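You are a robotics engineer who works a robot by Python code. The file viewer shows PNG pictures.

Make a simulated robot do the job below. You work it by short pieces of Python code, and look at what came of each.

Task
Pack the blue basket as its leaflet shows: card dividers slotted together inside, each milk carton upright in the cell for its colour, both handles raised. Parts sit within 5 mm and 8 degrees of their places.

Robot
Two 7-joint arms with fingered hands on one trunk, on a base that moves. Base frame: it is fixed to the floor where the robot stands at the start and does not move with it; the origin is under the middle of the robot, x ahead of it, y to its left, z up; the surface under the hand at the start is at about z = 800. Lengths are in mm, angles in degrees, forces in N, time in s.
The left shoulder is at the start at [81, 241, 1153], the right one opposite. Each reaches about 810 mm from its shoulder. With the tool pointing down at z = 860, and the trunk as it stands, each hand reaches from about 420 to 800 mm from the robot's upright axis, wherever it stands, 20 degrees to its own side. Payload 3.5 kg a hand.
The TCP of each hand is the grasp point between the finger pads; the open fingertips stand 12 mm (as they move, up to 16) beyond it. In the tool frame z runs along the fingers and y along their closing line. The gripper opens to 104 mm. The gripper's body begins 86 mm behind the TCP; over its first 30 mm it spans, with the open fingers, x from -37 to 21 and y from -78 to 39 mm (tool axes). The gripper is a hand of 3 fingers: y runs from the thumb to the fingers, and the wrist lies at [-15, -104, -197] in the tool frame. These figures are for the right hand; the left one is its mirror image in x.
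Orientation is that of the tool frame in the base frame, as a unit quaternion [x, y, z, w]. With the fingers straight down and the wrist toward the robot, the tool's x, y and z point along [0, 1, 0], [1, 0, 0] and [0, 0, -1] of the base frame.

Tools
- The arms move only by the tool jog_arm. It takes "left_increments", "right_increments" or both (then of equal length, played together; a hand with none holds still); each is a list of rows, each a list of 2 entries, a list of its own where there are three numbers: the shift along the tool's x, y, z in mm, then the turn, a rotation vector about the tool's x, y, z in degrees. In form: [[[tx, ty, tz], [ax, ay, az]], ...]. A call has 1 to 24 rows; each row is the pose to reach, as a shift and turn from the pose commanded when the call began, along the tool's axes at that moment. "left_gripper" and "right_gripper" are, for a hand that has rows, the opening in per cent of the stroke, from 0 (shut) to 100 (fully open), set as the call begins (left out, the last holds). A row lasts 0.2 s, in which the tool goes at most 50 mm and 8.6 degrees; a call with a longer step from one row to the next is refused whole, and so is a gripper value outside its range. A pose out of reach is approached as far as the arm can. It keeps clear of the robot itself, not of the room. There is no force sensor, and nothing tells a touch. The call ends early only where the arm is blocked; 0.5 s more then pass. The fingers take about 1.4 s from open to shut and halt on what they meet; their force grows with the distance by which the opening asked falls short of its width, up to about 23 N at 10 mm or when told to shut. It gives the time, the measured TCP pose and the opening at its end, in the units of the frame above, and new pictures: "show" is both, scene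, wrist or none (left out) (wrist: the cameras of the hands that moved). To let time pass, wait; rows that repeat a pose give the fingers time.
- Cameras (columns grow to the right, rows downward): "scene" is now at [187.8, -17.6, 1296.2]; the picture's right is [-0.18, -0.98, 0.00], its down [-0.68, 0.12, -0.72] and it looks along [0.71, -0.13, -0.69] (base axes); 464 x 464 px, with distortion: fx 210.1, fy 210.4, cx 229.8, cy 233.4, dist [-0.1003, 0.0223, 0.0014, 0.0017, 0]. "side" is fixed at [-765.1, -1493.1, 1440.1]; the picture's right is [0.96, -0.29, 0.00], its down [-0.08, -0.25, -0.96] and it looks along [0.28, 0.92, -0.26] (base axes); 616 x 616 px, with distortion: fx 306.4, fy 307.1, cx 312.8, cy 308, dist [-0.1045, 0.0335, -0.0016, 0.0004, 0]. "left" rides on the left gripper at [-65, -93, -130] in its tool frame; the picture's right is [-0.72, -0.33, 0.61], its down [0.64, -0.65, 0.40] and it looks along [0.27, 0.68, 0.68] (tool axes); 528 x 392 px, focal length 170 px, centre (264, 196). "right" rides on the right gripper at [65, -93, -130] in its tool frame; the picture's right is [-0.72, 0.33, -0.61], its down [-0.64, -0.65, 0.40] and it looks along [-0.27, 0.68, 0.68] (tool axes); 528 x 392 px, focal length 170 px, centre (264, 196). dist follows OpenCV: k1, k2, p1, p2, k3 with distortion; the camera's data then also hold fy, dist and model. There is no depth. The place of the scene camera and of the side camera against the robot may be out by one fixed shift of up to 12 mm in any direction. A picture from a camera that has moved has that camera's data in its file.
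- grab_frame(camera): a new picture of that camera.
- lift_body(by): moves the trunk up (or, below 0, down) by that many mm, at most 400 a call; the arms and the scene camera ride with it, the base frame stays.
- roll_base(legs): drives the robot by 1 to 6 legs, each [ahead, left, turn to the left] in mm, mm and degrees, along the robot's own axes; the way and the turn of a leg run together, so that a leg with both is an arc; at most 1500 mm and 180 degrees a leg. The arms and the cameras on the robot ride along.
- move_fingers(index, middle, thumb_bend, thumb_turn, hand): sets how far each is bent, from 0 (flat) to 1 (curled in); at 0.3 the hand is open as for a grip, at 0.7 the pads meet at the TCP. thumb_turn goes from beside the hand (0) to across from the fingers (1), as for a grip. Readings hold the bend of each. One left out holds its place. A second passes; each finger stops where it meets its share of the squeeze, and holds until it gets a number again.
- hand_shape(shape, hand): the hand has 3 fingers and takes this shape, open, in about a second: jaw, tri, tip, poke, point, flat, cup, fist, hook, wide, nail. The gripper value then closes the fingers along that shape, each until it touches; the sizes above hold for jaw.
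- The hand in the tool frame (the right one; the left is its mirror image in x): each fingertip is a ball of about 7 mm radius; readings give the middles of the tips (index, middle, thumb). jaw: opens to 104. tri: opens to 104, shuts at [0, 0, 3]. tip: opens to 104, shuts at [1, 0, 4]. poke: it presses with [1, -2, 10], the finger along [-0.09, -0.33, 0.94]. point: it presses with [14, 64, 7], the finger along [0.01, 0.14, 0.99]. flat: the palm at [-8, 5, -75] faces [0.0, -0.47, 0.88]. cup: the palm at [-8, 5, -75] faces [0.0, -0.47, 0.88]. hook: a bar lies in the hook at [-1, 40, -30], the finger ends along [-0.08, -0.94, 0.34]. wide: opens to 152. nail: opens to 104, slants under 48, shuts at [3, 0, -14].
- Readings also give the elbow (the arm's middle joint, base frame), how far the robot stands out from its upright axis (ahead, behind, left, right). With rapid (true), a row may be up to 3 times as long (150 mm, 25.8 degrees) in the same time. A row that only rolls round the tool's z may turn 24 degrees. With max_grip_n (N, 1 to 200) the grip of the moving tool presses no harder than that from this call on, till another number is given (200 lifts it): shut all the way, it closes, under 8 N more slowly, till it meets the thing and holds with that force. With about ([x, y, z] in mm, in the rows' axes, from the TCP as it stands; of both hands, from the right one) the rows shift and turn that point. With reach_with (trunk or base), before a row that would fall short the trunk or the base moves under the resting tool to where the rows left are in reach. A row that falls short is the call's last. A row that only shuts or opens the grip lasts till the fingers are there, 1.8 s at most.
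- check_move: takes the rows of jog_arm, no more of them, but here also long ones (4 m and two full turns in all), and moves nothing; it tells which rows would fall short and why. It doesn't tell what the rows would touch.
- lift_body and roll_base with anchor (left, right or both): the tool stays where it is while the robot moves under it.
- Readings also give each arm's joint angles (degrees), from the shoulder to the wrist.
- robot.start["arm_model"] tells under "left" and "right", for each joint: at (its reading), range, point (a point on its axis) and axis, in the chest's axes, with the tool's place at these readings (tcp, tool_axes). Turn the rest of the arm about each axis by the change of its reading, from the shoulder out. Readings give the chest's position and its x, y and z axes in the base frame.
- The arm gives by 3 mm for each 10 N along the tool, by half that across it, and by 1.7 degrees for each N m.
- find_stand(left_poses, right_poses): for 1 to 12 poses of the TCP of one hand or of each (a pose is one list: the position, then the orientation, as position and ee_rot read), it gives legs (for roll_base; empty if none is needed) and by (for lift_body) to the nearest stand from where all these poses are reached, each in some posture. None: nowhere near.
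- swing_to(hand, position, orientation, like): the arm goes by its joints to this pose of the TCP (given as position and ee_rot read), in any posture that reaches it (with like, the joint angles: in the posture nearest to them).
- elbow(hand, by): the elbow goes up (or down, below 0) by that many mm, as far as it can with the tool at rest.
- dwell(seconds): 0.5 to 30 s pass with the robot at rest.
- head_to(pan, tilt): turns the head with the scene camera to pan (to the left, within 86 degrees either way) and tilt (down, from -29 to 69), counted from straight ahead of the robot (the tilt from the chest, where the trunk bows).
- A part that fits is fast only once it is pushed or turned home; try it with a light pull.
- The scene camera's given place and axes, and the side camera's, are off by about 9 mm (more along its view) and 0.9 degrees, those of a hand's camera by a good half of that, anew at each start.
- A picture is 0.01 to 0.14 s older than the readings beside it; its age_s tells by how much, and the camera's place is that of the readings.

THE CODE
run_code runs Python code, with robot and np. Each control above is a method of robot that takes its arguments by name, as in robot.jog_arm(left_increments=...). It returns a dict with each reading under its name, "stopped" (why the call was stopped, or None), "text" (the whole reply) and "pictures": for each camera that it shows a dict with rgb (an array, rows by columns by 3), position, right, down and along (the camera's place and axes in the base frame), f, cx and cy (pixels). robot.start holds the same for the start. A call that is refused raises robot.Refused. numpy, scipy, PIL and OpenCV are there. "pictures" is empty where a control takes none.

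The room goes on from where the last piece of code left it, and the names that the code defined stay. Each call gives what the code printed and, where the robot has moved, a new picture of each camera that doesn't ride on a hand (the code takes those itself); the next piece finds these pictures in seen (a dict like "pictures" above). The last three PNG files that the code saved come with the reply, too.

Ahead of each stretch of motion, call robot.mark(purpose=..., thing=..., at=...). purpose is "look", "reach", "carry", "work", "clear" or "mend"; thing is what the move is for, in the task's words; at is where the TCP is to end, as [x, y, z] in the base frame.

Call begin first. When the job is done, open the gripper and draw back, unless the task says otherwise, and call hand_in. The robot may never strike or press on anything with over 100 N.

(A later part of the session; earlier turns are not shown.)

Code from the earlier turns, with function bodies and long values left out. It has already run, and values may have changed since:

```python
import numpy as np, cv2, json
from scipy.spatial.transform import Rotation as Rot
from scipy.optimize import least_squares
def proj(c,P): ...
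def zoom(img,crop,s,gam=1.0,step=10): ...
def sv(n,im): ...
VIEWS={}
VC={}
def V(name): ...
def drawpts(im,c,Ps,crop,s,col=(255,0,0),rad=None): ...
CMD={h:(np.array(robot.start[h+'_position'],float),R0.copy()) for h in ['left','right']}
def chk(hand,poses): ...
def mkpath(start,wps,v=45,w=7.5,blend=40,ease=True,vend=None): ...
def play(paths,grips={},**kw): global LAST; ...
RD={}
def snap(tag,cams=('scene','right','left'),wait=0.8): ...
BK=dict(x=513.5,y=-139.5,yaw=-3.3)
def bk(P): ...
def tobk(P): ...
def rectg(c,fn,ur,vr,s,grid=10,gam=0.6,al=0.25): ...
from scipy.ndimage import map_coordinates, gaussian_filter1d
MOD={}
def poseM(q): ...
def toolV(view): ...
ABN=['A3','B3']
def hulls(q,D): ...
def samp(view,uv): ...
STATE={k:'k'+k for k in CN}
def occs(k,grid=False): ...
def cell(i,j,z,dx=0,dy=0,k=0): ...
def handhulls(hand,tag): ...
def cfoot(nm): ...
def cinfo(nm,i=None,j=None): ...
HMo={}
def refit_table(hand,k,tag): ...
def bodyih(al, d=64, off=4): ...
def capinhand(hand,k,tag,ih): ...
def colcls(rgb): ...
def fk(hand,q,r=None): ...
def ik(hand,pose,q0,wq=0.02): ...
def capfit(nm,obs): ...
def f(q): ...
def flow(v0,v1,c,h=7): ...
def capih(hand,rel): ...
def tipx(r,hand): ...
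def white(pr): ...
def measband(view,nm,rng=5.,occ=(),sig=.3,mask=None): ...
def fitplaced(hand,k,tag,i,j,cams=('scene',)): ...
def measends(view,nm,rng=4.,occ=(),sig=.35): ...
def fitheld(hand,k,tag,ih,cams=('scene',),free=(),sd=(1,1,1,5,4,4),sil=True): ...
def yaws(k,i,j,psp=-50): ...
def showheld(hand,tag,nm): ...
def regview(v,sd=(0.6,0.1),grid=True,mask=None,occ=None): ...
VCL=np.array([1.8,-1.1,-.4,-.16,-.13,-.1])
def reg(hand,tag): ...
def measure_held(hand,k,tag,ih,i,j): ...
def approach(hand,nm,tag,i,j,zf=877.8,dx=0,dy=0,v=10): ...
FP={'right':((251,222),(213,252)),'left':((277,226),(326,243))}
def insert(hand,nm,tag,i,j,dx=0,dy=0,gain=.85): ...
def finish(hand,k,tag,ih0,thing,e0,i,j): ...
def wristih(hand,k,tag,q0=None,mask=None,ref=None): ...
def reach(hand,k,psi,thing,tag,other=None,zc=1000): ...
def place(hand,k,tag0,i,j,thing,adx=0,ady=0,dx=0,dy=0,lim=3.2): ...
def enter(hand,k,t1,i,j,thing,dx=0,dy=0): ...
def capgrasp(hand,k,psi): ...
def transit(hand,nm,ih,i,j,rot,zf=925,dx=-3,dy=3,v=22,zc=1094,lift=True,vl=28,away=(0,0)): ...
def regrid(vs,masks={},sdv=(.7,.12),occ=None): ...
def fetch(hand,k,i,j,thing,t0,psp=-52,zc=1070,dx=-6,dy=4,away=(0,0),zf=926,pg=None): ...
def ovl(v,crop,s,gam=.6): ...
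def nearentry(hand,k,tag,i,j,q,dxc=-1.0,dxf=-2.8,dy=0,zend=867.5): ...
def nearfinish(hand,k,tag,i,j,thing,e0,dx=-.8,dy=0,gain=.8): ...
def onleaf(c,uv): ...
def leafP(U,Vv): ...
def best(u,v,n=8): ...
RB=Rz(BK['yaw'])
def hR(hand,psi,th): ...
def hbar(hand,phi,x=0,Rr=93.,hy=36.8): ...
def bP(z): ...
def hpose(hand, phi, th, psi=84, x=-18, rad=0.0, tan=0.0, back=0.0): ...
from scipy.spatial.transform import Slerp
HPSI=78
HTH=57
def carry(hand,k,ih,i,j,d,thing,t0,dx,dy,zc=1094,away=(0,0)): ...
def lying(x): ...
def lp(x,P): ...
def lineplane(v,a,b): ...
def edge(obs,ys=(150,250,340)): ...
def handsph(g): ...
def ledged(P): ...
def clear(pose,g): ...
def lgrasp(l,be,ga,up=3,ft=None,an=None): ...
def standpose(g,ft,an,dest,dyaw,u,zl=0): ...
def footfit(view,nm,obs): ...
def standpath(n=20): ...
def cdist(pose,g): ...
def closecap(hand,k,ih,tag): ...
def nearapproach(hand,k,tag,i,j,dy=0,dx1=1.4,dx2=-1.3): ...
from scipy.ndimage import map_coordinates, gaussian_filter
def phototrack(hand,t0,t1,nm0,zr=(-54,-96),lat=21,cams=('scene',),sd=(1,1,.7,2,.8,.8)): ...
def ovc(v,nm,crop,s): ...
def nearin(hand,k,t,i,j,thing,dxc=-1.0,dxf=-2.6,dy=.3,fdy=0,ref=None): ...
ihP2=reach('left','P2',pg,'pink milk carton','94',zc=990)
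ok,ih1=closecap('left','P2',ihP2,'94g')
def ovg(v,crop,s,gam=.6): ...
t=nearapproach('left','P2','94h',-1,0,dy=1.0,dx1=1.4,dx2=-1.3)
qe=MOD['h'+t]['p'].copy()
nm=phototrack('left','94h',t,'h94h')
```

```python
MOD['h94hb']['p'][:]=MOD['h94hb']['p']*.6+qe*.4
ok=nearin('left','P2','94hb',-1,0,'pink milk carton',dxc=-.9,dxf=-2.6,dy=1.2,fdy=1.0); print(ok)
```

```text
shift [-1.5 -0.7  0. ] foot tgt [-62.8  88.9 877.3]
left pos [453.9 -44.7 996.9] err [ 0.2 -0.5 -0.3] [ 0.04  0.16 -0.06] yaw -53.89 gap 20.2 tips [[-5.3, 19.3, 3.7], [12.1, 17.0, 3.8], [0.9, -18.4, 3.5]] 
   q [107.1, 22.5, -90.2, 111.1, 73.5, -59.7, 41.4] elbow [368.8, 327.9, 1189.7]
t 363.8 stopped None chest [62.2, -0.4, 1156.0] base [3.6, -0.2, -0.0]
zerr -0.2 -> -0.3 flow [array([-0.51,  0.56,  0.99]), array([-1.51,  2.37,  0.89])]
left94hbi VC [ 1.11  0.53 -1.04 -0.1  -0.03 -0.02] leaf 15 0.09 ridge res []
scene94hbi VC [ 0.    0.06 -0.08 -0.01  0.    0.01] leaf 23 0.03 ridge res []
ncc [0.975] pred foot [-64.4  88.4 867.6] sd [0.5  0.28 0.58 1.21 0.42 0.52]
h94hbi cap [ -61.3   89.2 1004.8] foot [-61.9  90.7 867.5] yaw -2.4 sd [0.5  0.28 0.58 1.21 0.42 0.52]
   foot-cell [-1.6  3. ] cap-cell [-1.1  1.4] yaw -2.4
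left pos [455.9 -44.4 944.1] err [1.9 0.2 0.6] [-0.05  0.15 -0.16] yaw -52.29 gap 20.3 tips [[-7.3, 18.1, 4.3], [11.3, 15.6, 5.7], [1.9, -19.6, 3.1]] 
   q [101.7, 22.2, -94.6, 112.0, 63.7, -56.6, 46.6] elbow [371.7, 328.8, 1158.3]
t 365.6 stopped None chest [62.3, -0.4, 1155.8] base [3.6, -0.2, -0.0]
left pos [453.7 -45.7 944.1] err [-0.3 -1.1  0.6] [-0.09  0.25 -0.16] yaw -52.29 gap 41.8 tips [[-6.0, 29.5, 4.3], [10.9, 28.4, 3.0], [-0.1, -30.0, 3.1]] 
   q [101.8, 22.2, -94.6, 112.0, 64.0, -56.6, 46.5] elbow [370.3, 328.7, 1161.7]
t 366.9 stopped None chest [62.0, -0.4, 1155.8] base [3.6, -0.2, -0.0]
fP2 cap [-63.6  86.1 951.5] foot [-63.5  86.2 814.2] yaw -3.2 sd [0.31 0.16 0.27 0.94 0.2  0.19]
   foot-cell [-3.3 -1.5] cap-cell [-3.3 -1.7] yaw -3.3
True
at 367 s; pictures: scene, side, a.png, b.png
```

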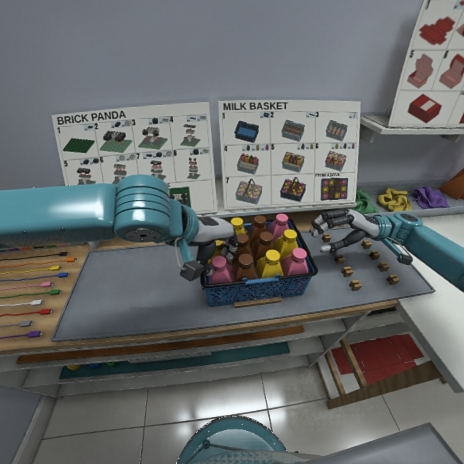

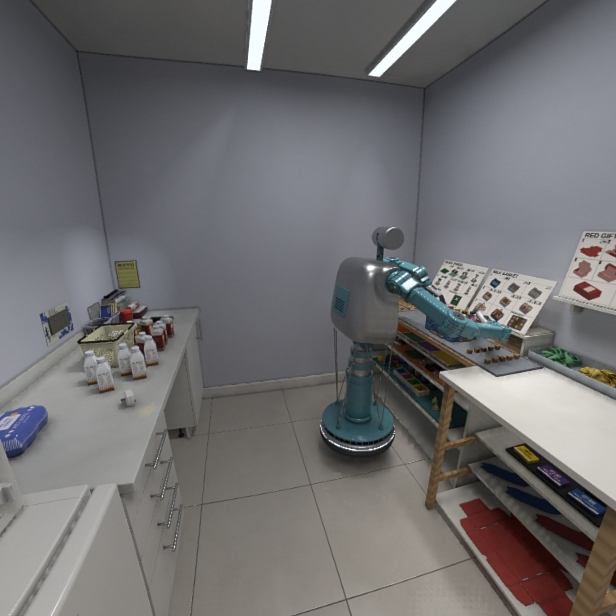

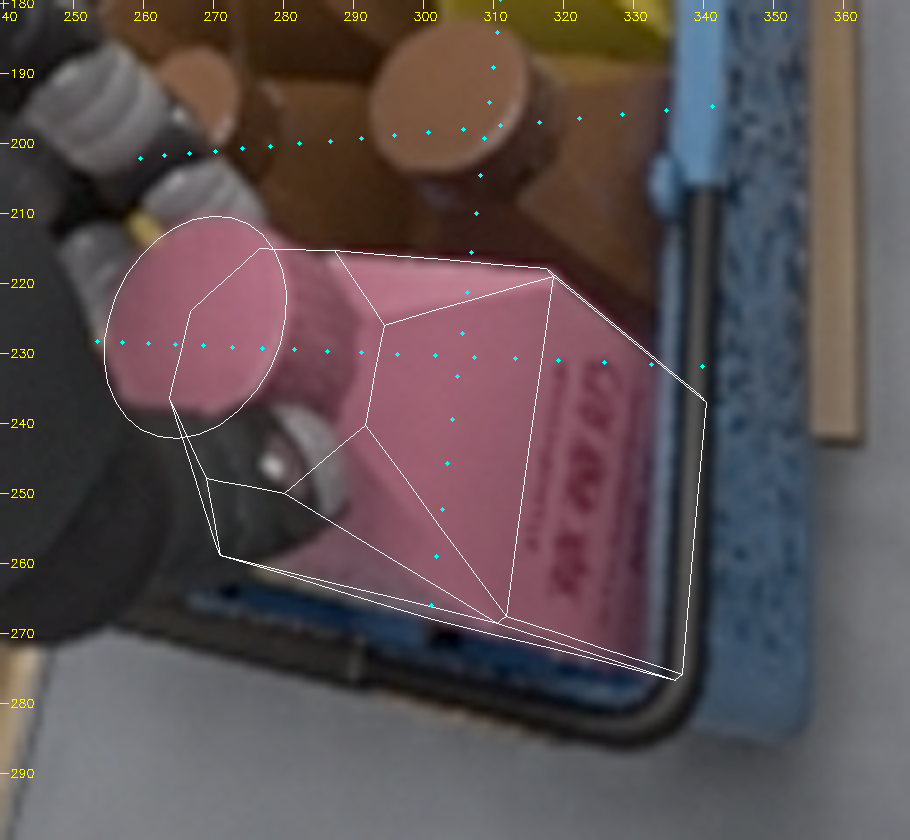

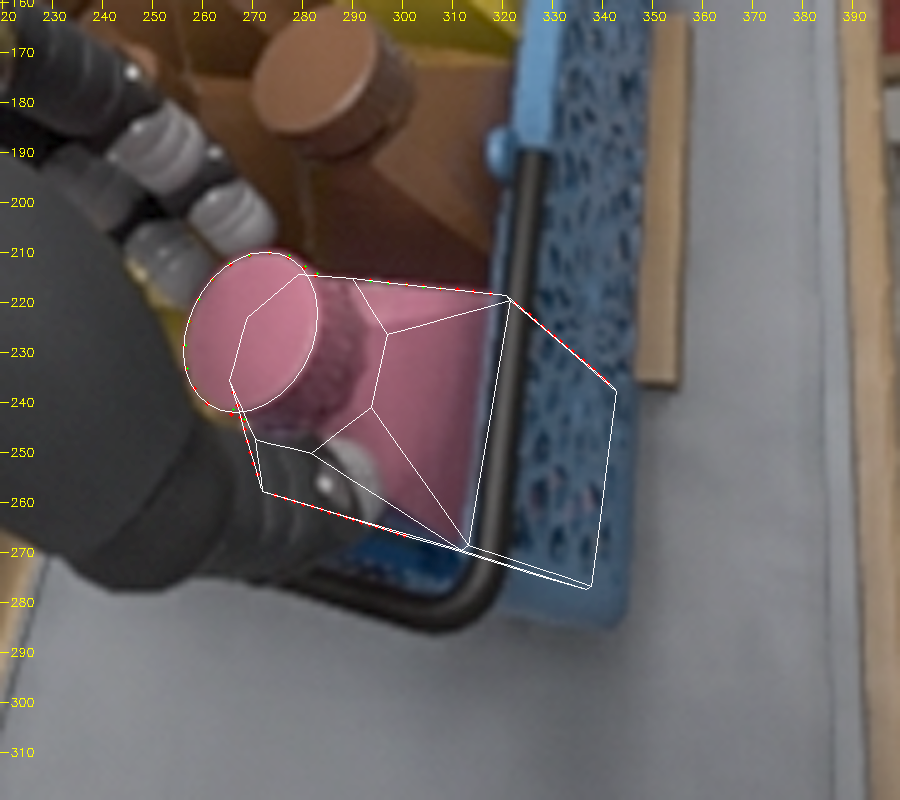

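```python
preL=hpose('left',-1.8,HTH,psi=HPSI,back=38)
p,R=CMD['left']; mid=Slerp([0,1],Rot.from_matrix([R,preL[1]]))
w=[(np.r_[p[:2],982],R),(bk([-42,149,985]),mid(.45).as_matrix()),preL]
paL=mkpath((p,R),w,v=36,w=7,blend=20); txt=chk('left',paL); print(txt)
if txt.startswith('every row'):
    robot.mark(purpose='clear',thing='pink milk carton',at=preL[0].round().tolist())
    r=play({'left':paL}); snap('95',cams=('scene','right','left'),wait=.6)
    sv('a.png',zoom(VIEWS['scene95']['rgb'],(170,195,345,315),6,.75))
    sv('b.png',zoom(VIEWS['left95']['rgb'],(200,150,420,340),5,.7))
```

```text
every row is in reach
left fingertips at the last pose, as now bent (base frame): [[501.0, 8.0, 955.0], [518.0, 9.0, 952.0], [497.0, 41.0, 906.0]]
left pos [502.2  28.4 932.7] err [ 0.4  0.8 -0.7] [-0.04  0.11 -0.12] yaw -71.95 gap 41.6 tips [[-6.0, 29.5, 4.3], [10.9, 28.4, 3.0], [-0.1, -30.0, 3.1]] 
   q [49.6, 33.4, -48.9, 82.9, 142.8, -52.4, -80.8] elbow [266.1, 389.2, 963.4]
t 369.8 stopped None chest [60.9, 0.3, 1158.0] base [3.6, -0.2, -0.0]
at 370 s; pictures: scene, side, a.png, b.png
```

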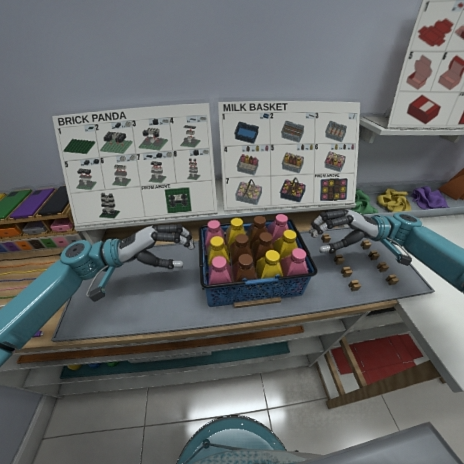

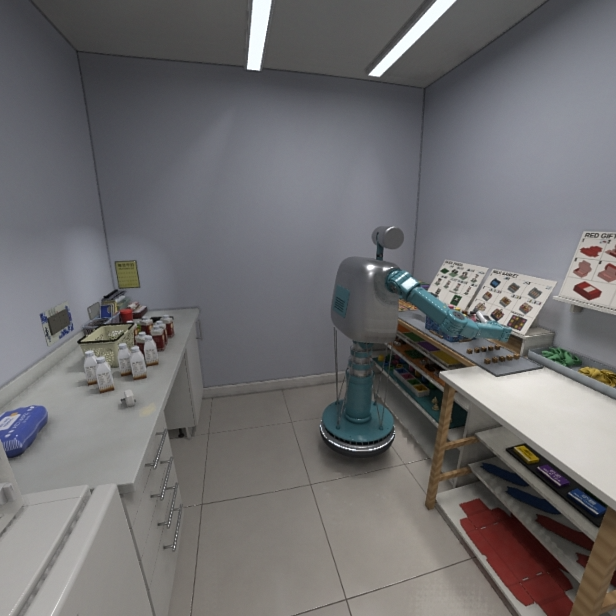

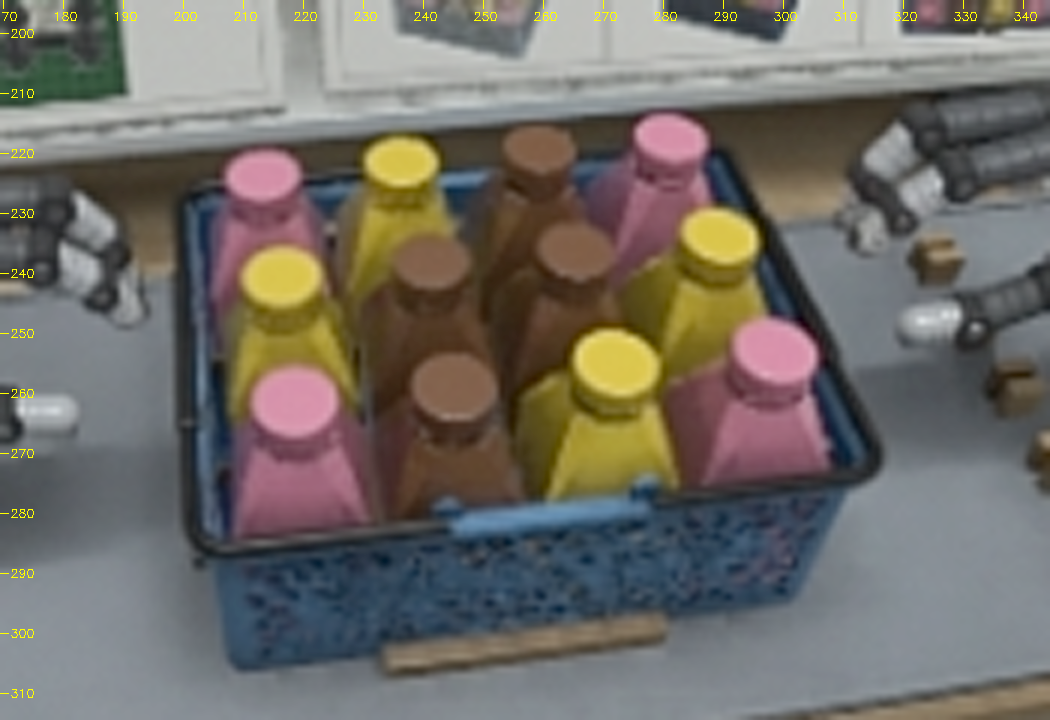

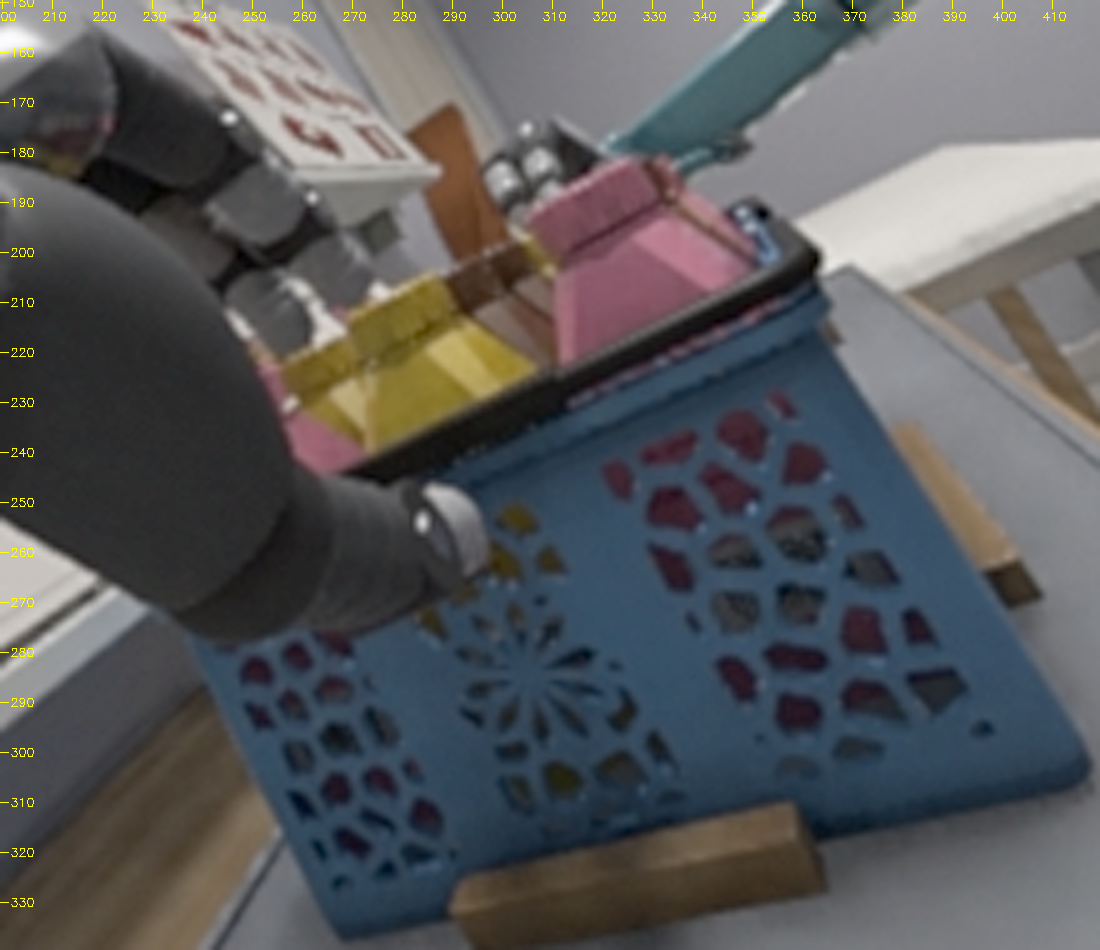

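```python
regview('scene95',grid=False); VC['left95']=VCL.copy()
LAY={'P1':(1,0),'Y3':(1,1),'B4':(1,2),'P3':(1,3),'Y2':(0,0),'B2':(0,1),'B3':(0,2),'Y4':(0,3),'P2':(-1,0),'B1':(-1,1),'Y1':(-1,2),'P4':(-1,3)}
def capmeas(v,k):
    c=V(v); P0=MOD['f'+k]['p'][:3].copy(); P0[2]=951.4
    for it in range(3):
        th=np.linspace(0,2*np.pi,36,endpoint=False); E=np.c_[np.cos(th),np.sin(th),0*th]; rs=np.arange(11,19.01,.25)
        pr=samp(v,proj(c,P0+rs[None,:,None]*E[:,None,:])); g=np.linalg.norm(gaussian_filter1d(pr,2,axis=1,order=1),axis=2); j=g[:,3:-3].argmax(1)+3
        r_=rs[j]; w=g[np.arange(36),j]; w=np.clip(w/np.median(w),0,1)
        s=least_squares(lambda x:(r_-x[2]-E[:,:2]@x[:2])*w,[0,0,15],loss='soft_l1',f_scale=.5); P0[:2]+=s.x[:2]
    return tobk(P0),s.x[2]
for k,(i,j) in LAY.items():
    P,r_=capmeas('scene95',k); print(k,(i,j),P[:2].round(1),'off nominal',(P[:2]-[59*i,88.5-59*j-1.2]).round(1),'r',round(r_,1),'| at release',tobk(MOD['f'+k]['p'][:3])[:2].round(1),round((MOD['f'+k]['p'][3]-BK['yaw']+45)%90-45,1))
def bY(y): return lambda U,Vv: np.stack([U,np.full_like(U,y),Vv],-1)@RB.T+bk([0,0,0])
sv('a.png',np.vstack([rectg(V('left95'),bY(127.5),(20,-115),(945,885),8,grid=5,al=.15),rectg(V('right95'),bY(-130),(-115,20),(945,885),8,grid=5,al=.15)]))
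print(tobk(V('left95')['position']),tobk(V('right95')['position']))
```

```text
scene95 VC [ 0.    0.05 -0.05 -0.01 -0.    0.01] leaf 32 0.03 ridge res []
P1 (1, 0) [57.3 89.2] off nominal [-1.7  1.9] r 15.5 | at release [57.2 89.6] -2.2
Y3 (1, 1) [58.2 30.7] off nominal [-0.8  2.4] r 15.4 | at release [59.9 30.3] 0.6
B4 (1, 2) [ 60.2 -29.7] off nominal [1.2 1. ] r 15.5 | at release [ 62.7 -29.5] 1.5
P3 (1, 3) [ 58.9 -87.8] off nominal [-0.1  1.9] r 15.6 | at release [ 60.6 -87.1] -0.8
Y2 (0, 0) [-2.1 86.1] off nominal [-2.1 -1.2] r 15.4 | at release [-1.7 85.9] 2.0
B2 (0, 1) [-1.  27.8] off nominal [-1.  -0.5] r 15.2 | at release [-1.6 27.4] -0.6
B3 (0, 2) [ -3.  -30.2] off nominal [-3.   0.5] r 15.5 | at release [ -3.2 -29.8] -1.1
Y4 (0, 3) [ -2.3 -89.2] off nominal [-2.3  0.5] r 15.3 | at release [ -0.3 -89.4] 0.1
P2 (-1, 0) [-63.1  86.5] off nominal [-4.1 -0.8] r 15.2 | at release [-63.6  86.1] -3.2
B1 (-1, 1) [-64.   29.7] off nominal [-5.   1.4] r 15.2 | at release [-64.2  29.1] 1.5
Y1 (-1, 2) [-60.8 -30.1] off nominal [-1.8  0.6] r 15.3 | at release [-59.7 -30.6] -0.8
P4 (-1, 3) [-62.9 -89.7] off nominal [-3.9 -0. ] r 15.4 | at release [-62.5 -89.8] -1.2
[-92.20800056 310.39275788 939.65471623] [ -97.64795935 -322.09091721  938.08214426]
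at 370 s; pictures: a.png
```

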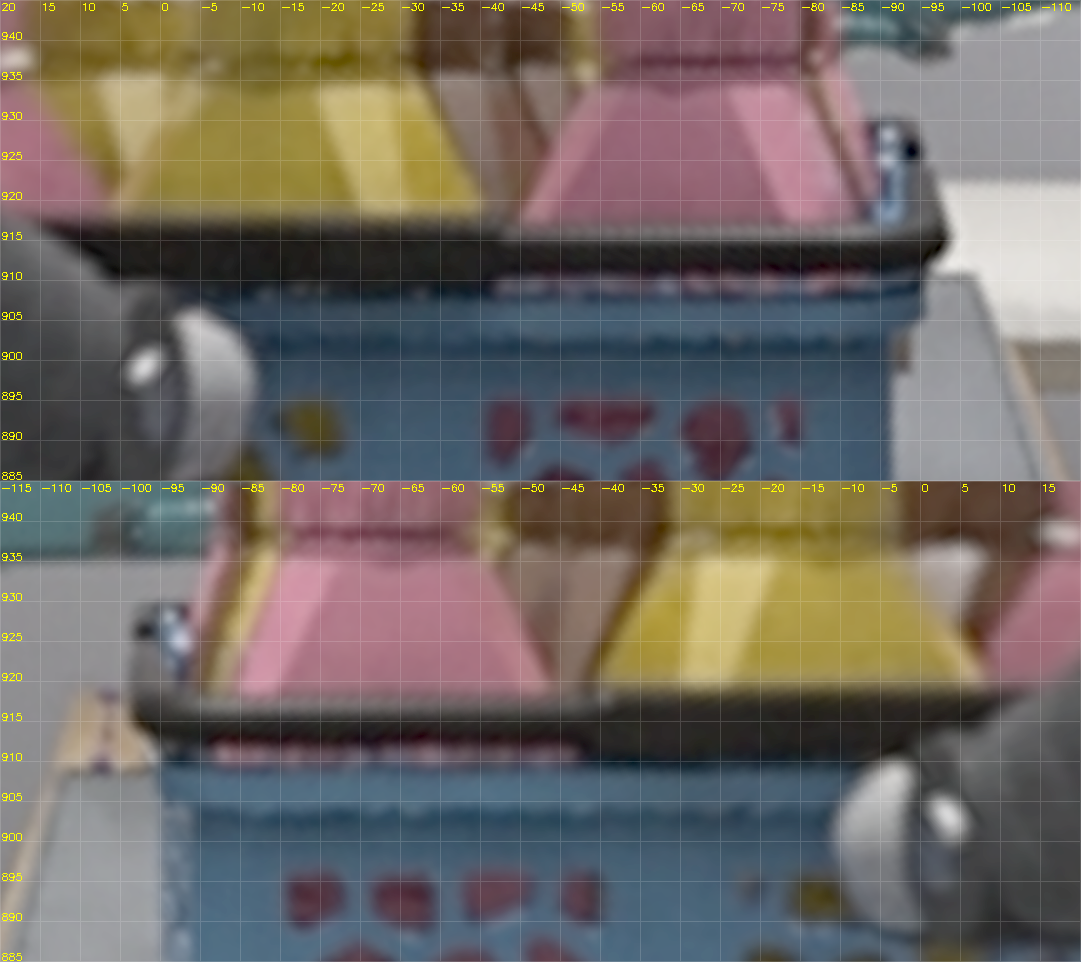

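```python
print({k:MOD[k]['p'].round(2) for k in MOD if k.lower().startswith('b') and not k[1:2].isdigit()},BK)
a=rectg(V('scene95'),bP(914.6),(115,-115),(145,-145),4.2,grid=10,al=.18)
sv('a.png',np.transpose(a,(1,0,2)).copy() if 0 else a)
b=rectg(V('scene1'),bP(914.6),(115,-115),(145,-145),4.2,grid=10,al=.18) if 'scene1' in VIEWS else a
sv('b.png',b)
```

```text
{'bk': array([ 510.34, -136.08,   -3.31]), 'bd': array([119.53,  87.88, 816.36, 127.23,  95.85, 913.25, 912.14,   3.54, 910.  , 121.  ,  89.  ]), 'B': array([ 481.91, -134.73,  872.98,   -3.38,   -0.7 ,    0.04])} {'x': np.float64(510.33319386635475), 'y': np.float64(-136.0777119159586), 'yaw': np.float64(-3.319925907442929)}
at 370 s; pictures: a.png, b.png
```

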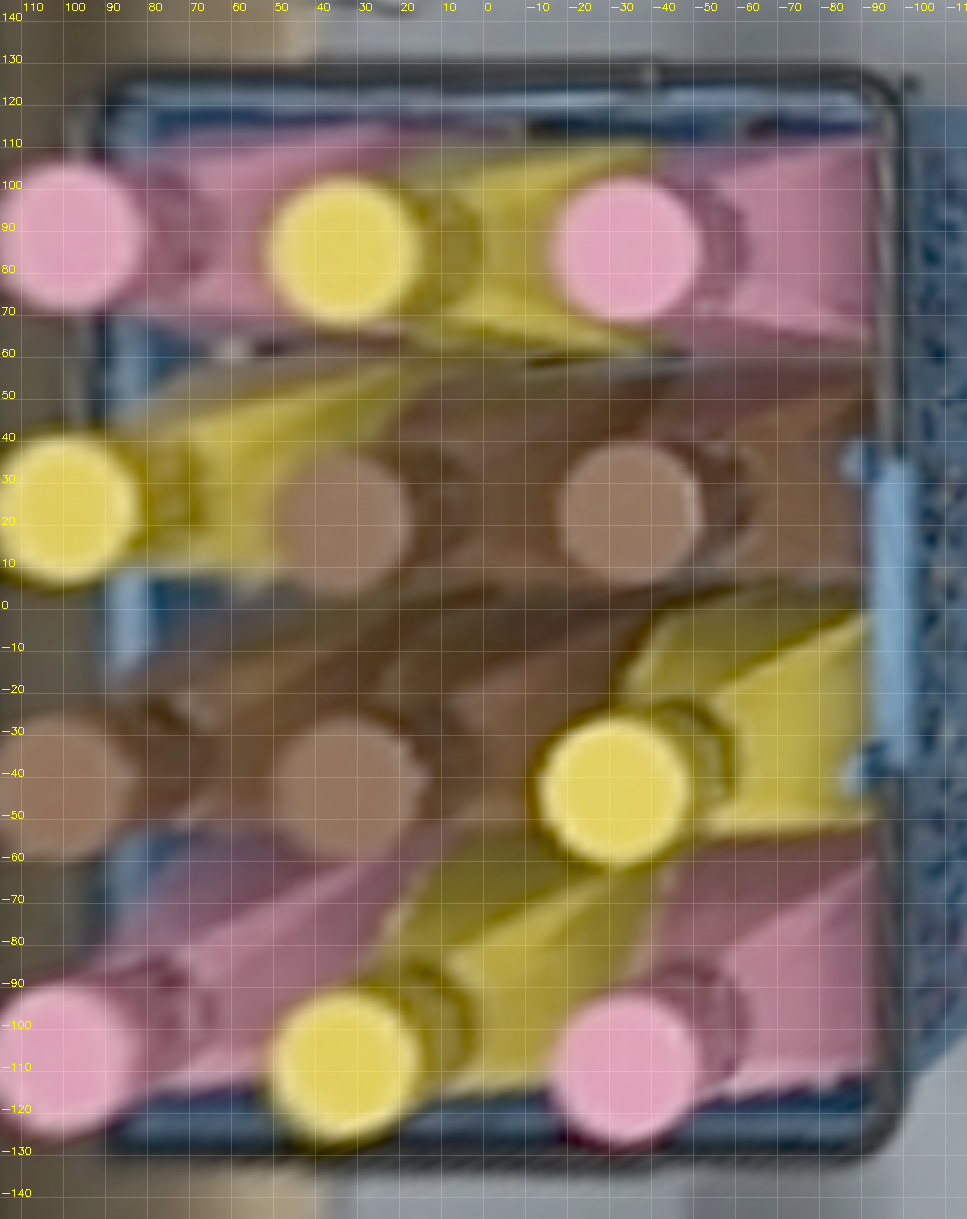

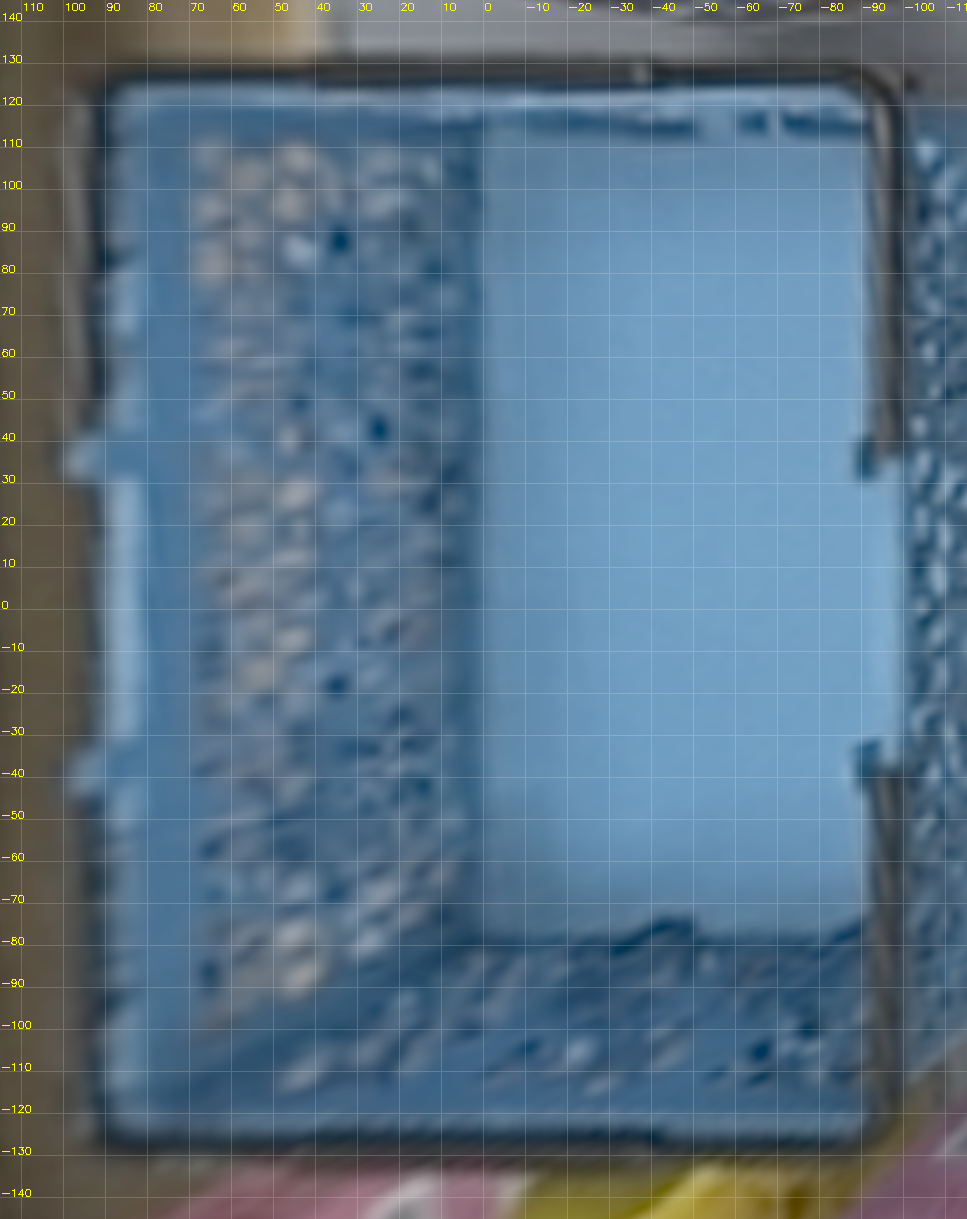

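```python
def wallshift(v0,v1,yr):
    U,W=np.meshgrid(np.arange(yr[0],yr[1],1.5),np.arange(835,900,1.5)); L=np.c_[np.full(U.size,-91.6),U.ravel(),W.ravel()]
    G=lambda v:gaussian_filter(VIEWS[v]['rgb'].astype(float).mean(2),.9); g0,g1=G(v0),G(v1); c0,c1=V(v0),V(v1)
    sm=lambda g,uv:map_coordinates(g,[uv[:,1],uv[:,0]],order=3)
    Y,Z=(U.ravel()-U.mean())/50,(W.ravel()-860)/30; X=np.c_[np.ones(U.size),Y,Z,Y*Y,Z*Z,Y*Z]
    def nz(a): a=a-X@np.linalg.lstsq(X,a,rcond=None)[0]; return a/a.std()
    o=bk([0,0,0]); ref=nz(sm(g0,proj(c0,L@RB.T+o)))
    s=least_squares(lambda d:nz(sm(g1,proj(c1,(L+[d[0],d[1],0])@RB.T+o)))-ref,[0.,0.],diff_step=None,loss='soft_l1')
    return s.x.round(1).tolist()+[round(1-np.mean(s.fun**2)/2,2)]
sc=[k for k in VIEWS if k.startswith('scene')]
for v in sc[::4]:
    try:
        out=[wallshift('scene95',v,yr) for yr in ((40,110),(-110,-40))]
        print(v,RD[v[5:]]['head pan, tilt'] if v[5:] in RD and 'head pan, tilt' in RD[v[5:]] else '',v in VC,out)
    except Exception as e: print(v,e)
```

```text
scene0  True [[6.7, 8.0, np.float64(0.27)], [-0.9, -3.2, np.float64(0.13)]]
scene5 [-10.1, 43.9] True [[7.0, -5.3, np.float64(0.17)], [1.5, 1.6, np.float64(0.31)]]
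scene9 [-10.1, 43.9] True [[-1.7, -6.8, np.float64(0.16)], [0.7, 0.6, np.float64(0.38)]]
scene14 [-10.1, 43.9] True [[-4.0, 11.1, np.float64(0.16)], [-0.0, 0.3, np.float64(0.3)]]
scene19 [-10.1, 43.9] True [[-1.6, 0.4, np.float64(0.12)], [-6.5, -2.0, np.float64(0.33)]]
scene24 [-10.1, 43.9] True [[-4.9, -8.6, np.float64(0.18)], [0.6, 0.2, np.float64(0.41)]]
scene28 [-10.1, 43.9] True [[5.1, 10.1, np.float64(0.26)], [0.7, 1.6, np.float64(0.26)]]
scene32 [-10.1, 43.9] True [[5.0, 9.8, np.float64(0.36)], [2.7, -1.9, np.float64(0.27)]]
scene36 [-10.1, 43.9] False [[-6.5, -6.7, np.float64(0.08)], [1.9, -1.2, np.float64(0.35)]]
scene40 [-10.1, 43.9] True [[-1.4, -0.3, np.float64(0.16)], [3.4, -2.1, np.float64(0.29)]]
scene44 [-10.1, 43.9] True [[-1.4, -1.0, np.float64(0.12)], [1.2, 0.4, np.float64(0.34)]]
scene48 [-10.1, 43.9] False [[-0.6, 7.4, np.float64(0.29)], [1.8, 0.5, np.float64(0.39)]]
scene52 [-10.1, 43.9] False [[5.3, 5.2, np.float64(0.34)], [2.2, 0.6, np.float64(0.4)]]
scene56 [-10.1, 43.9] False [[-0.2, 8.0, np.float64(0.37)], [1.3, 0.7, np.float64(0.43)]]
scene63 [-10.1, 43.9] False [[6.6, 1.6, np.float64(0.31)], [1.1, 0.4, np.float64(0.46)]]
scene66i [-10.1, 43.9] False [[0.1, 0.1, np.float64(0.32)], [4.3, 3.8, np.float64(0.28)]]
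scene71 [-10.1, 43.9] True [[4.7, 6.5, np.float64(0.26)], [1.1, 0.5, np.float64(0.38)]]
scene74 [-10.1, 43.9] False [[7.8, 0.8, np.float64(0.29)], [1.3, 0.9, np.float64(0.33)]]
scene76bf [-10.1, 43.9] False [[4.9, 6.6, np.float64(0.26)], [1.0, 1.2, np.float64(0.34)]]
scene79bi [-10.1, 43.9] False [[-6.4, -6.6, np.float64(0.15)], [1.1, 1.7, np.float64(0.32)]]
scene83bi [-10.1, 43.9] False [[1.7, -1.3, np.float64(0.6)], [2.3, 1.0, np.float64(0.37)]]
scene84hb [-10.1, 43.9] True [[3.4, -4.3, np.float64(0.2)], [0.9, 1.7, np.float64(0.43)]]
scene85h [-10.1, 43.9] True [[2.1, -0.6, np.float64(0.52)], [1.3, -0.1, np.float64(0.48)]]
scene86 [-10.1, 43.9] True [[5.7, 5.3, np.float64(0.4)], [1.7, 1.0, np.float64(0.33)]]
scene86rhbi [-10.1, 43.9] True [[-8.2, -6.0, np.float64(0.06)], [2.7, 1.7, np.float64(0.21)]]
scene86rhdi [-10.1, 43.9] True [[-1.9, 2.9, np.float64(0.33)], [1.0, 2.0, np.float64(0.36)]]
scene87hb [-10.1, 43.9] True [[0.1, -0.1, np.float64(0.45)], [0.8, 0.2, np.float64(0.7)]]
scene88h [-10.1, 43.9] True [[3.1, 2.8, np.float64(0.46)], [0.6, 0.9, np.float64(0.64)]]
scene92 [-10.1, 43.9] False [[4.1, 4.7, np.float64(0.48)], [0.4, -0.3, np.float64(0.83)]]
scene93hbi [-10.1, 43.9] True [[0.8, -0.3, np.float64(0.49)], [-0.0, -0.5, np.float64(0.87)]]
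scene94hb [-10.1, 43.9] True [[0.7, -0.1, np.float64(0.76)], [0.2, -0.2, np.float64(0.66)]]
at 370 s; pictures: none, as the robot has not moved
```

```python
def prof(v,xs,ys,z,ch=None):
    U,Y=np.meshgrid(xs,ys); P=np.stack([U,Y,np.full_like(U,z)],-1)@RB.T+bk([0,0,0]); return samp(v,proj(V(v),P)).mean(0)
def edgepos(v,x0,ys,z,kind):
    xs=np.arange(x0-7,x0+7.01,.1); pr=prof(v,xs,ys,z)
    s={'blue':(pr[:,2]-pr[:,0])/pr.sum(1),'wood':(pr[:,0]-pr[:,2])/pr.sum(1),'lum':pr.mean(1)}[kind]
    g=np.abs(gaussian_filter1d(s,8,order=1)); return round(xs[15:-15][g[15:-15].argmax()],1)
for v in ['scene5','scene14','scene28','scene40','scene44','scene71','scene84h','scene85h','scene86','scene86rhd','scene87hb','scene88h','scene93hbi','scene94hb','scene95']:
    if v not in VC: continue
    print(v.ljust(11),'bottom L',edgepos(v,-91,np.arange(65,105,1.),808.,'blue'),'R',edgepos(v,-91,np.arange(-105,-70,1.),808.,'blue'),'batten',edgepos(v,-106,np.arange(-45,45,1.),808.,'wood'),
          '| rod outer L',edgepos(v,-100,np.arange(55,105,1.),914.6,'blue'),'R',edgepos(v,-100,np.arange(-105,-55,1.),914.6,'blue'))
sv('a.png',np.hstack([rectg(V(v),bP(808.),(-75,-120),(125,-125),3.6,grid=5,al=.15) for v in ('scene5','scene40','scene86','scene95')]))
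```

```text
scene5      bottom L -87.8 R -87.3 batten -100.5 | rod outer L -97.5 R -97.2
scene14     bottom L -87.9 R -87.7 batten -100.5 | rod outer L -97.9 R -97.9
scene28     bottom L -86.7 R -87.3 batten -100.5 | rod outer L -96.6 R -97.4
scene40     bottom L -87.8 R -86.9 batten -100.5 | rod outer L -97.6 R -96.7
scene44     bottom L -88.2 R -87.3 batten -100.5 | rod outer L -98.0 R -97.5
scene71     bottom L -87.8 R -87.3 batten -100.5 | rod outer L -97.8 R -97.5
scene84h    bottom L -88.4 R -87.7 batten -100.5 | rod outer L -98.1 R -98.0
scene85h    bottom L -88.1 R -87.8 batten -100.5 | rod outer L -98.0 R -97.9
scene86     bottom L -88.0 R -87.5 batten -100.5 | rod outer L -97.9 R -97.7
scene86rhd  bottom L -88.0 R -87.7 batten -100.5 | rod outer L -98.1 R -97.4
scene87hb   bottom L -88.4 R -88.3 batten -100.5 | rod outer L -97.7 R -97.8
scene88h    bottom L -89.0 R -88.9 batten -100.5 | rod outer L -98.4 R -98.4
scene93hbi  bottom L -89.2 R -89.0 batten -100.5 | rod outer L -98.5 R -98.4
scene94hb   bottom L -89.1 R -88.9 batten -100.5 | rod outer L -98.8 R -98.5
scene95     bottom L -89.0 R -88.8 batten -100.5 | rod outer L -98.9 R -98.4
at 370 s; pictures: a.png
```

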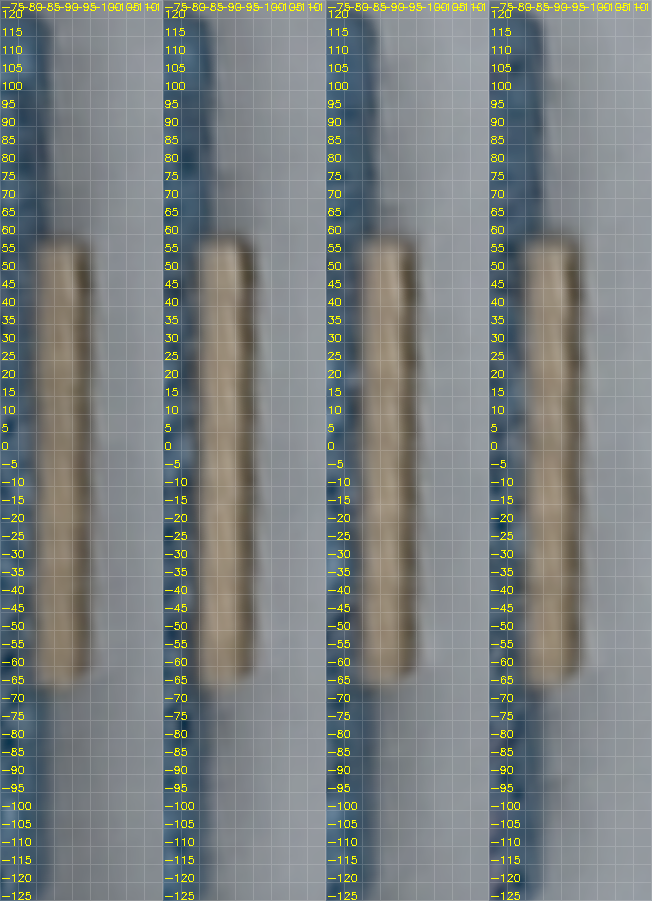

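```python
HY=36.3; HRAD=92.6; HZ=914.8; CY=-1.3
def hbar(hand,phi,x=0):
    s=-1 if hand=='right' else 1; a=np.radians(phi)
    return np.array([x,s*(HY+HRAD*np.cos(a))+CY,HZ+HRAD*np.sin(a)])
def tpose(hand,phi,th,al,g,psi=HPSI,x=-16,d=11.4,off=(0,0)):
    # TCP for the thumb ball touching the bar from behind; al>0: thumb outside the bar's radius; off=(outward, up)
    s=-1 if hand=='right' else 1; a=np.radians(phi); R=hR(hand,psi,th)
    er=np.array([0,s*np.cos(a),np.sin(a)]); et=np.array([0,-s*np.sin(a),np.cos(a)])
    T=hbar(hand,phi,x)+d*(-np.cos(np.radians(al))*et+np.sin(np.radians(al))*er)+[0,s*off[0],off[1]]
    return bk(T)-R@np.array([0,-(g/2+8.3),3.]),R
def hclear(hand,pose,g,phi=0,other=None):
    S=handsph(g).copy(); 
    if hand=='right': S[:,0]*=-1
    X=np.array([tobk(P) for P in S[:,:3]@pose[1].T+pose[0]]); r=S[:,3]; s=-1 if hand=='right' else 1
    b=hbar(hand,phi); db=np.hypot(X[:,1]-b[1],X[:,2]-b[2])-r-4.6; u=s*(X[:,1]-CY)
    lip=np.hypot(np.maximum(np.maximum(u-126.7,120-u),0),np.maximum(np.maximum(X[:,2]-909.5,902.5-X[:,2]),0))-r
    Xw=S[:,:3]@pose[1].T+pose[0]; dc=min(((Xw@eq[:,:3].T+eq[:,3]).max(1)-r).min() for k in LAY for eq in HC[k])
    o=[db[30:45].min(),db[:30].min(),lip.min(),dc]
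    if other is not None: b=hbar('left' if hand=='right' else 'right',other); o.append((np.hypot(X[:,1]-b[1],X[:,2]-b[2])-r-4.6).min())
    return np.round(o,1)
HC={k:hulls(np.r_[bk(np.r_[capmeas('scene95',k)[0][:2],951.4]),MOD['f'+k]['p'][3],0,0],MOD['CD']['p']) for k in LAY}
for hand in ('right','left'):
    print(hand,'[thumb-bar, fingers-bar, lip, cartons]')
    e=tpose(hand,0,HTH,40,20,off=(0,-3.5)); print(tobk(e[0]).round(1),tobk(CMD[hand][0]).round(1))
    w=[tpose(hand,0,HTH,40,20,off=(14,0)),e]
    for x in mkpath(CMD[hand],w,v=10,blend=6): print('  ',tobk(x[0]).round(1),hclear(hand,x,20))
c=V('scene95'); crop=(165,215,345,275); im=zoom(c['rgb'],crop,7,.75)
for hand in ('right','left'):
    p_,R_=toolV(hand+'95'); drawpts(im,c,[p_+R_@np.array(t_) for t_ in RD['95'][hand+'_fingertips']],crop,7,rad=6.5)
    drawpts(im,c,[bk(hbar(hand,0,x)) for x in range(-80,81,10)],crop,7,(0,255,0))
sv('a.png',im)
```

```text
right [thumb-bar, fingers-bar, lip, cartons]
[ -12.2 -130.3  919.2] [ -18.  -165.3  933.4]
   [ -17.1 -162.1  931.8] [26.9 22.8 33.  37.8]
   [ -15.4 -155.8  928.5] [20.6 16.5 26.8 30.8]
   [ -13.2 -147.8  924.5] [13.2  9.4 19.3 22. ]
   [ -12.2 -139.2  921.5] [ 6.4  5.3 10.8 13. ]
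   [ -12.2 -133.3  920. ] [2.6 5.5 4.8 6.8]
   [ -12.2 -130.3  919.2] [1.4 6.4 1.8 3.7]
left [thumb-bar, fingers-bar, lip, cartons]
[-12.2 127.7 919.2] [-18.  162.9 933.4]
   [-17.1 159.7 931.8] [27.1 22.9 33.1 39.1]
   [-15.4 153.3 928.6] [20.7 16.6 26.8 32. ]
   [-13.2 145.2 924.5] [13.3  9.4 19.4 23. ]
   [-12.2 136.7 921.5] [ 6.4  5.3 10.8 13.9]
   [-12.2 130.7 920. ] [2.6 5.5 4.8 7.8]
   [-12.2 127.7 919.2] [1.4 6.4 1.8 4.7]
at 370 s; pictures: a.png
```

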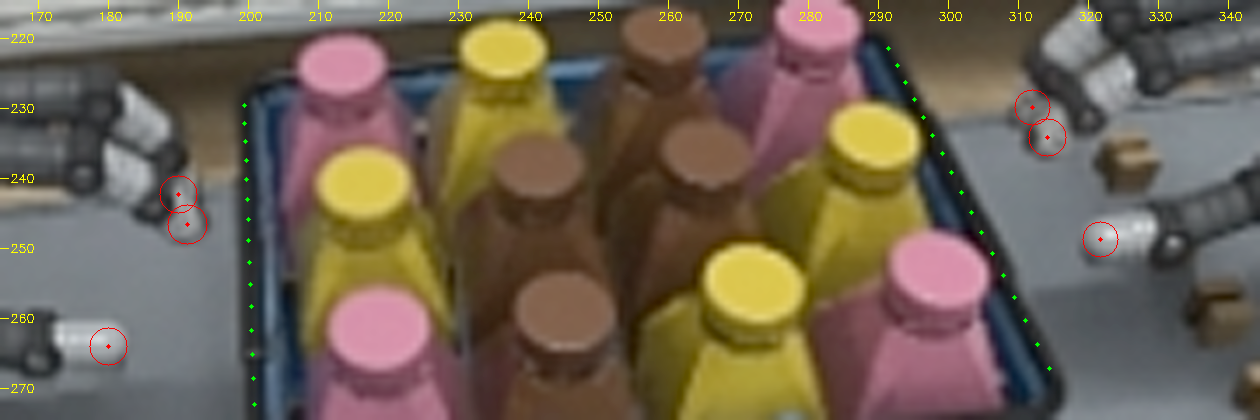

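```python
paths={}
for hand in ('right','left'):
    e=tpose(hand,0,HTH,40,20,off=(0,-3.8)); paths[hand]=mkpath(CMD[hand],[tpose(hand,0,HTH,40,20,off=(14,-.5)),e],v=10,blend=6)
robot.mark(purpose='reach',thing='handles',at=paths['right'][-1][0].round().tolist())
r=play(paths,{'right':19,'left':19}); snap('96',cams=('scene','right','left'),wait=.6); VC['left96']=VCL.copy(); regview('scene96',grid=False)
def hshow(tag,phis,crop=(185,190,335,285),s=7):
    c=V('scene'+tag); im=zoom(c['rgb'],crop,s,.7)
    for hand,phi in phis.items():
        p_,R_=toolV(hand+tag); P=[p_+R_@np.array(t_) for t_ in RD[tag][hand+'_fingertips']]; print(hand,'tips',[tobk(x).round(1).tolist() for x in P],'bar',hbar(hand,phi).round(1))
        drawpts(im,c,P,crop,s,rad=6.5); drawpts(im,c,[bk(hbar(hand,phi,x)) for x in range(-80,81,10)],crop,s,(0,255,0))
    return im
def hwrist(hand,tag,phi):
    crop=(190,170,320,280) if hand=='right' else (208,170,338,280); c=V(hand+tag); im=zoom(c['rgb'],crop,5,.55)
    drawpts(im,c,[bk(hbar(hand,phi,x)) for x in range(-80,81,10)],crop,5,(0,255,0)); return im
sv('a.png',hshow('96',{'right':0,'left':0})); sv('b.png',np.hstack([hwrist('left','96',0),hwrist('right','96',0)]))
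```

```text
right pos [ 489.9 -265.8  919.3] err [-0.7 -0.4  0.4] [-0.25 -0.1  -0.03] yaw 65.61 gap 20.0 tips [[6.7, 16.2, 3.6], [-11.1, 16.7, 2.8], [0.1, -18.0, 2.3]] 
   q [36.7, 50.7, -27.1, 69.9, 150.0, -79.6, -87.0] elbow [196.4, -466.7, 984.9]
left pos [505.3  -7.1 918.1] err [-0.3  0.8 -0.8] [ 0.21  0.28 -0.1 ] yaw -71.82 gap 18.9 tips [[-5.5, 15.9, 4.3], [10.5, 16.7, 3.3], [0.2, -17.0, 3.2]] 
   q [50.3, 28.1, -50.9, 79.5, 140.8, -50.3, -81.9] elbow [274.9, 363.0, 958.6]
t 371.4 stopped None chest [61.0, -0.2, 1157.8] base [3.6, -0.2, -0.0]
scene96 VC [ 0.    0.04 -0.08 -0.   -0.    0.01] leaf 32 0.03 ridge res []
right tips [[-14.4, -118.4, 933.1], [3.2, -120.8, 930.9], [-15.0, -138.5, 904.6]] bar [   0.  -130.2  914.8]
left tips [[-14.3, 115.1, 930.2], [1.5, 117.3, 928.6], [-15.7, 134.2, 902.9]] bar [  0.  127.6 914.8]
at 371 s; pictures: scene, side, a.png, b.png
```

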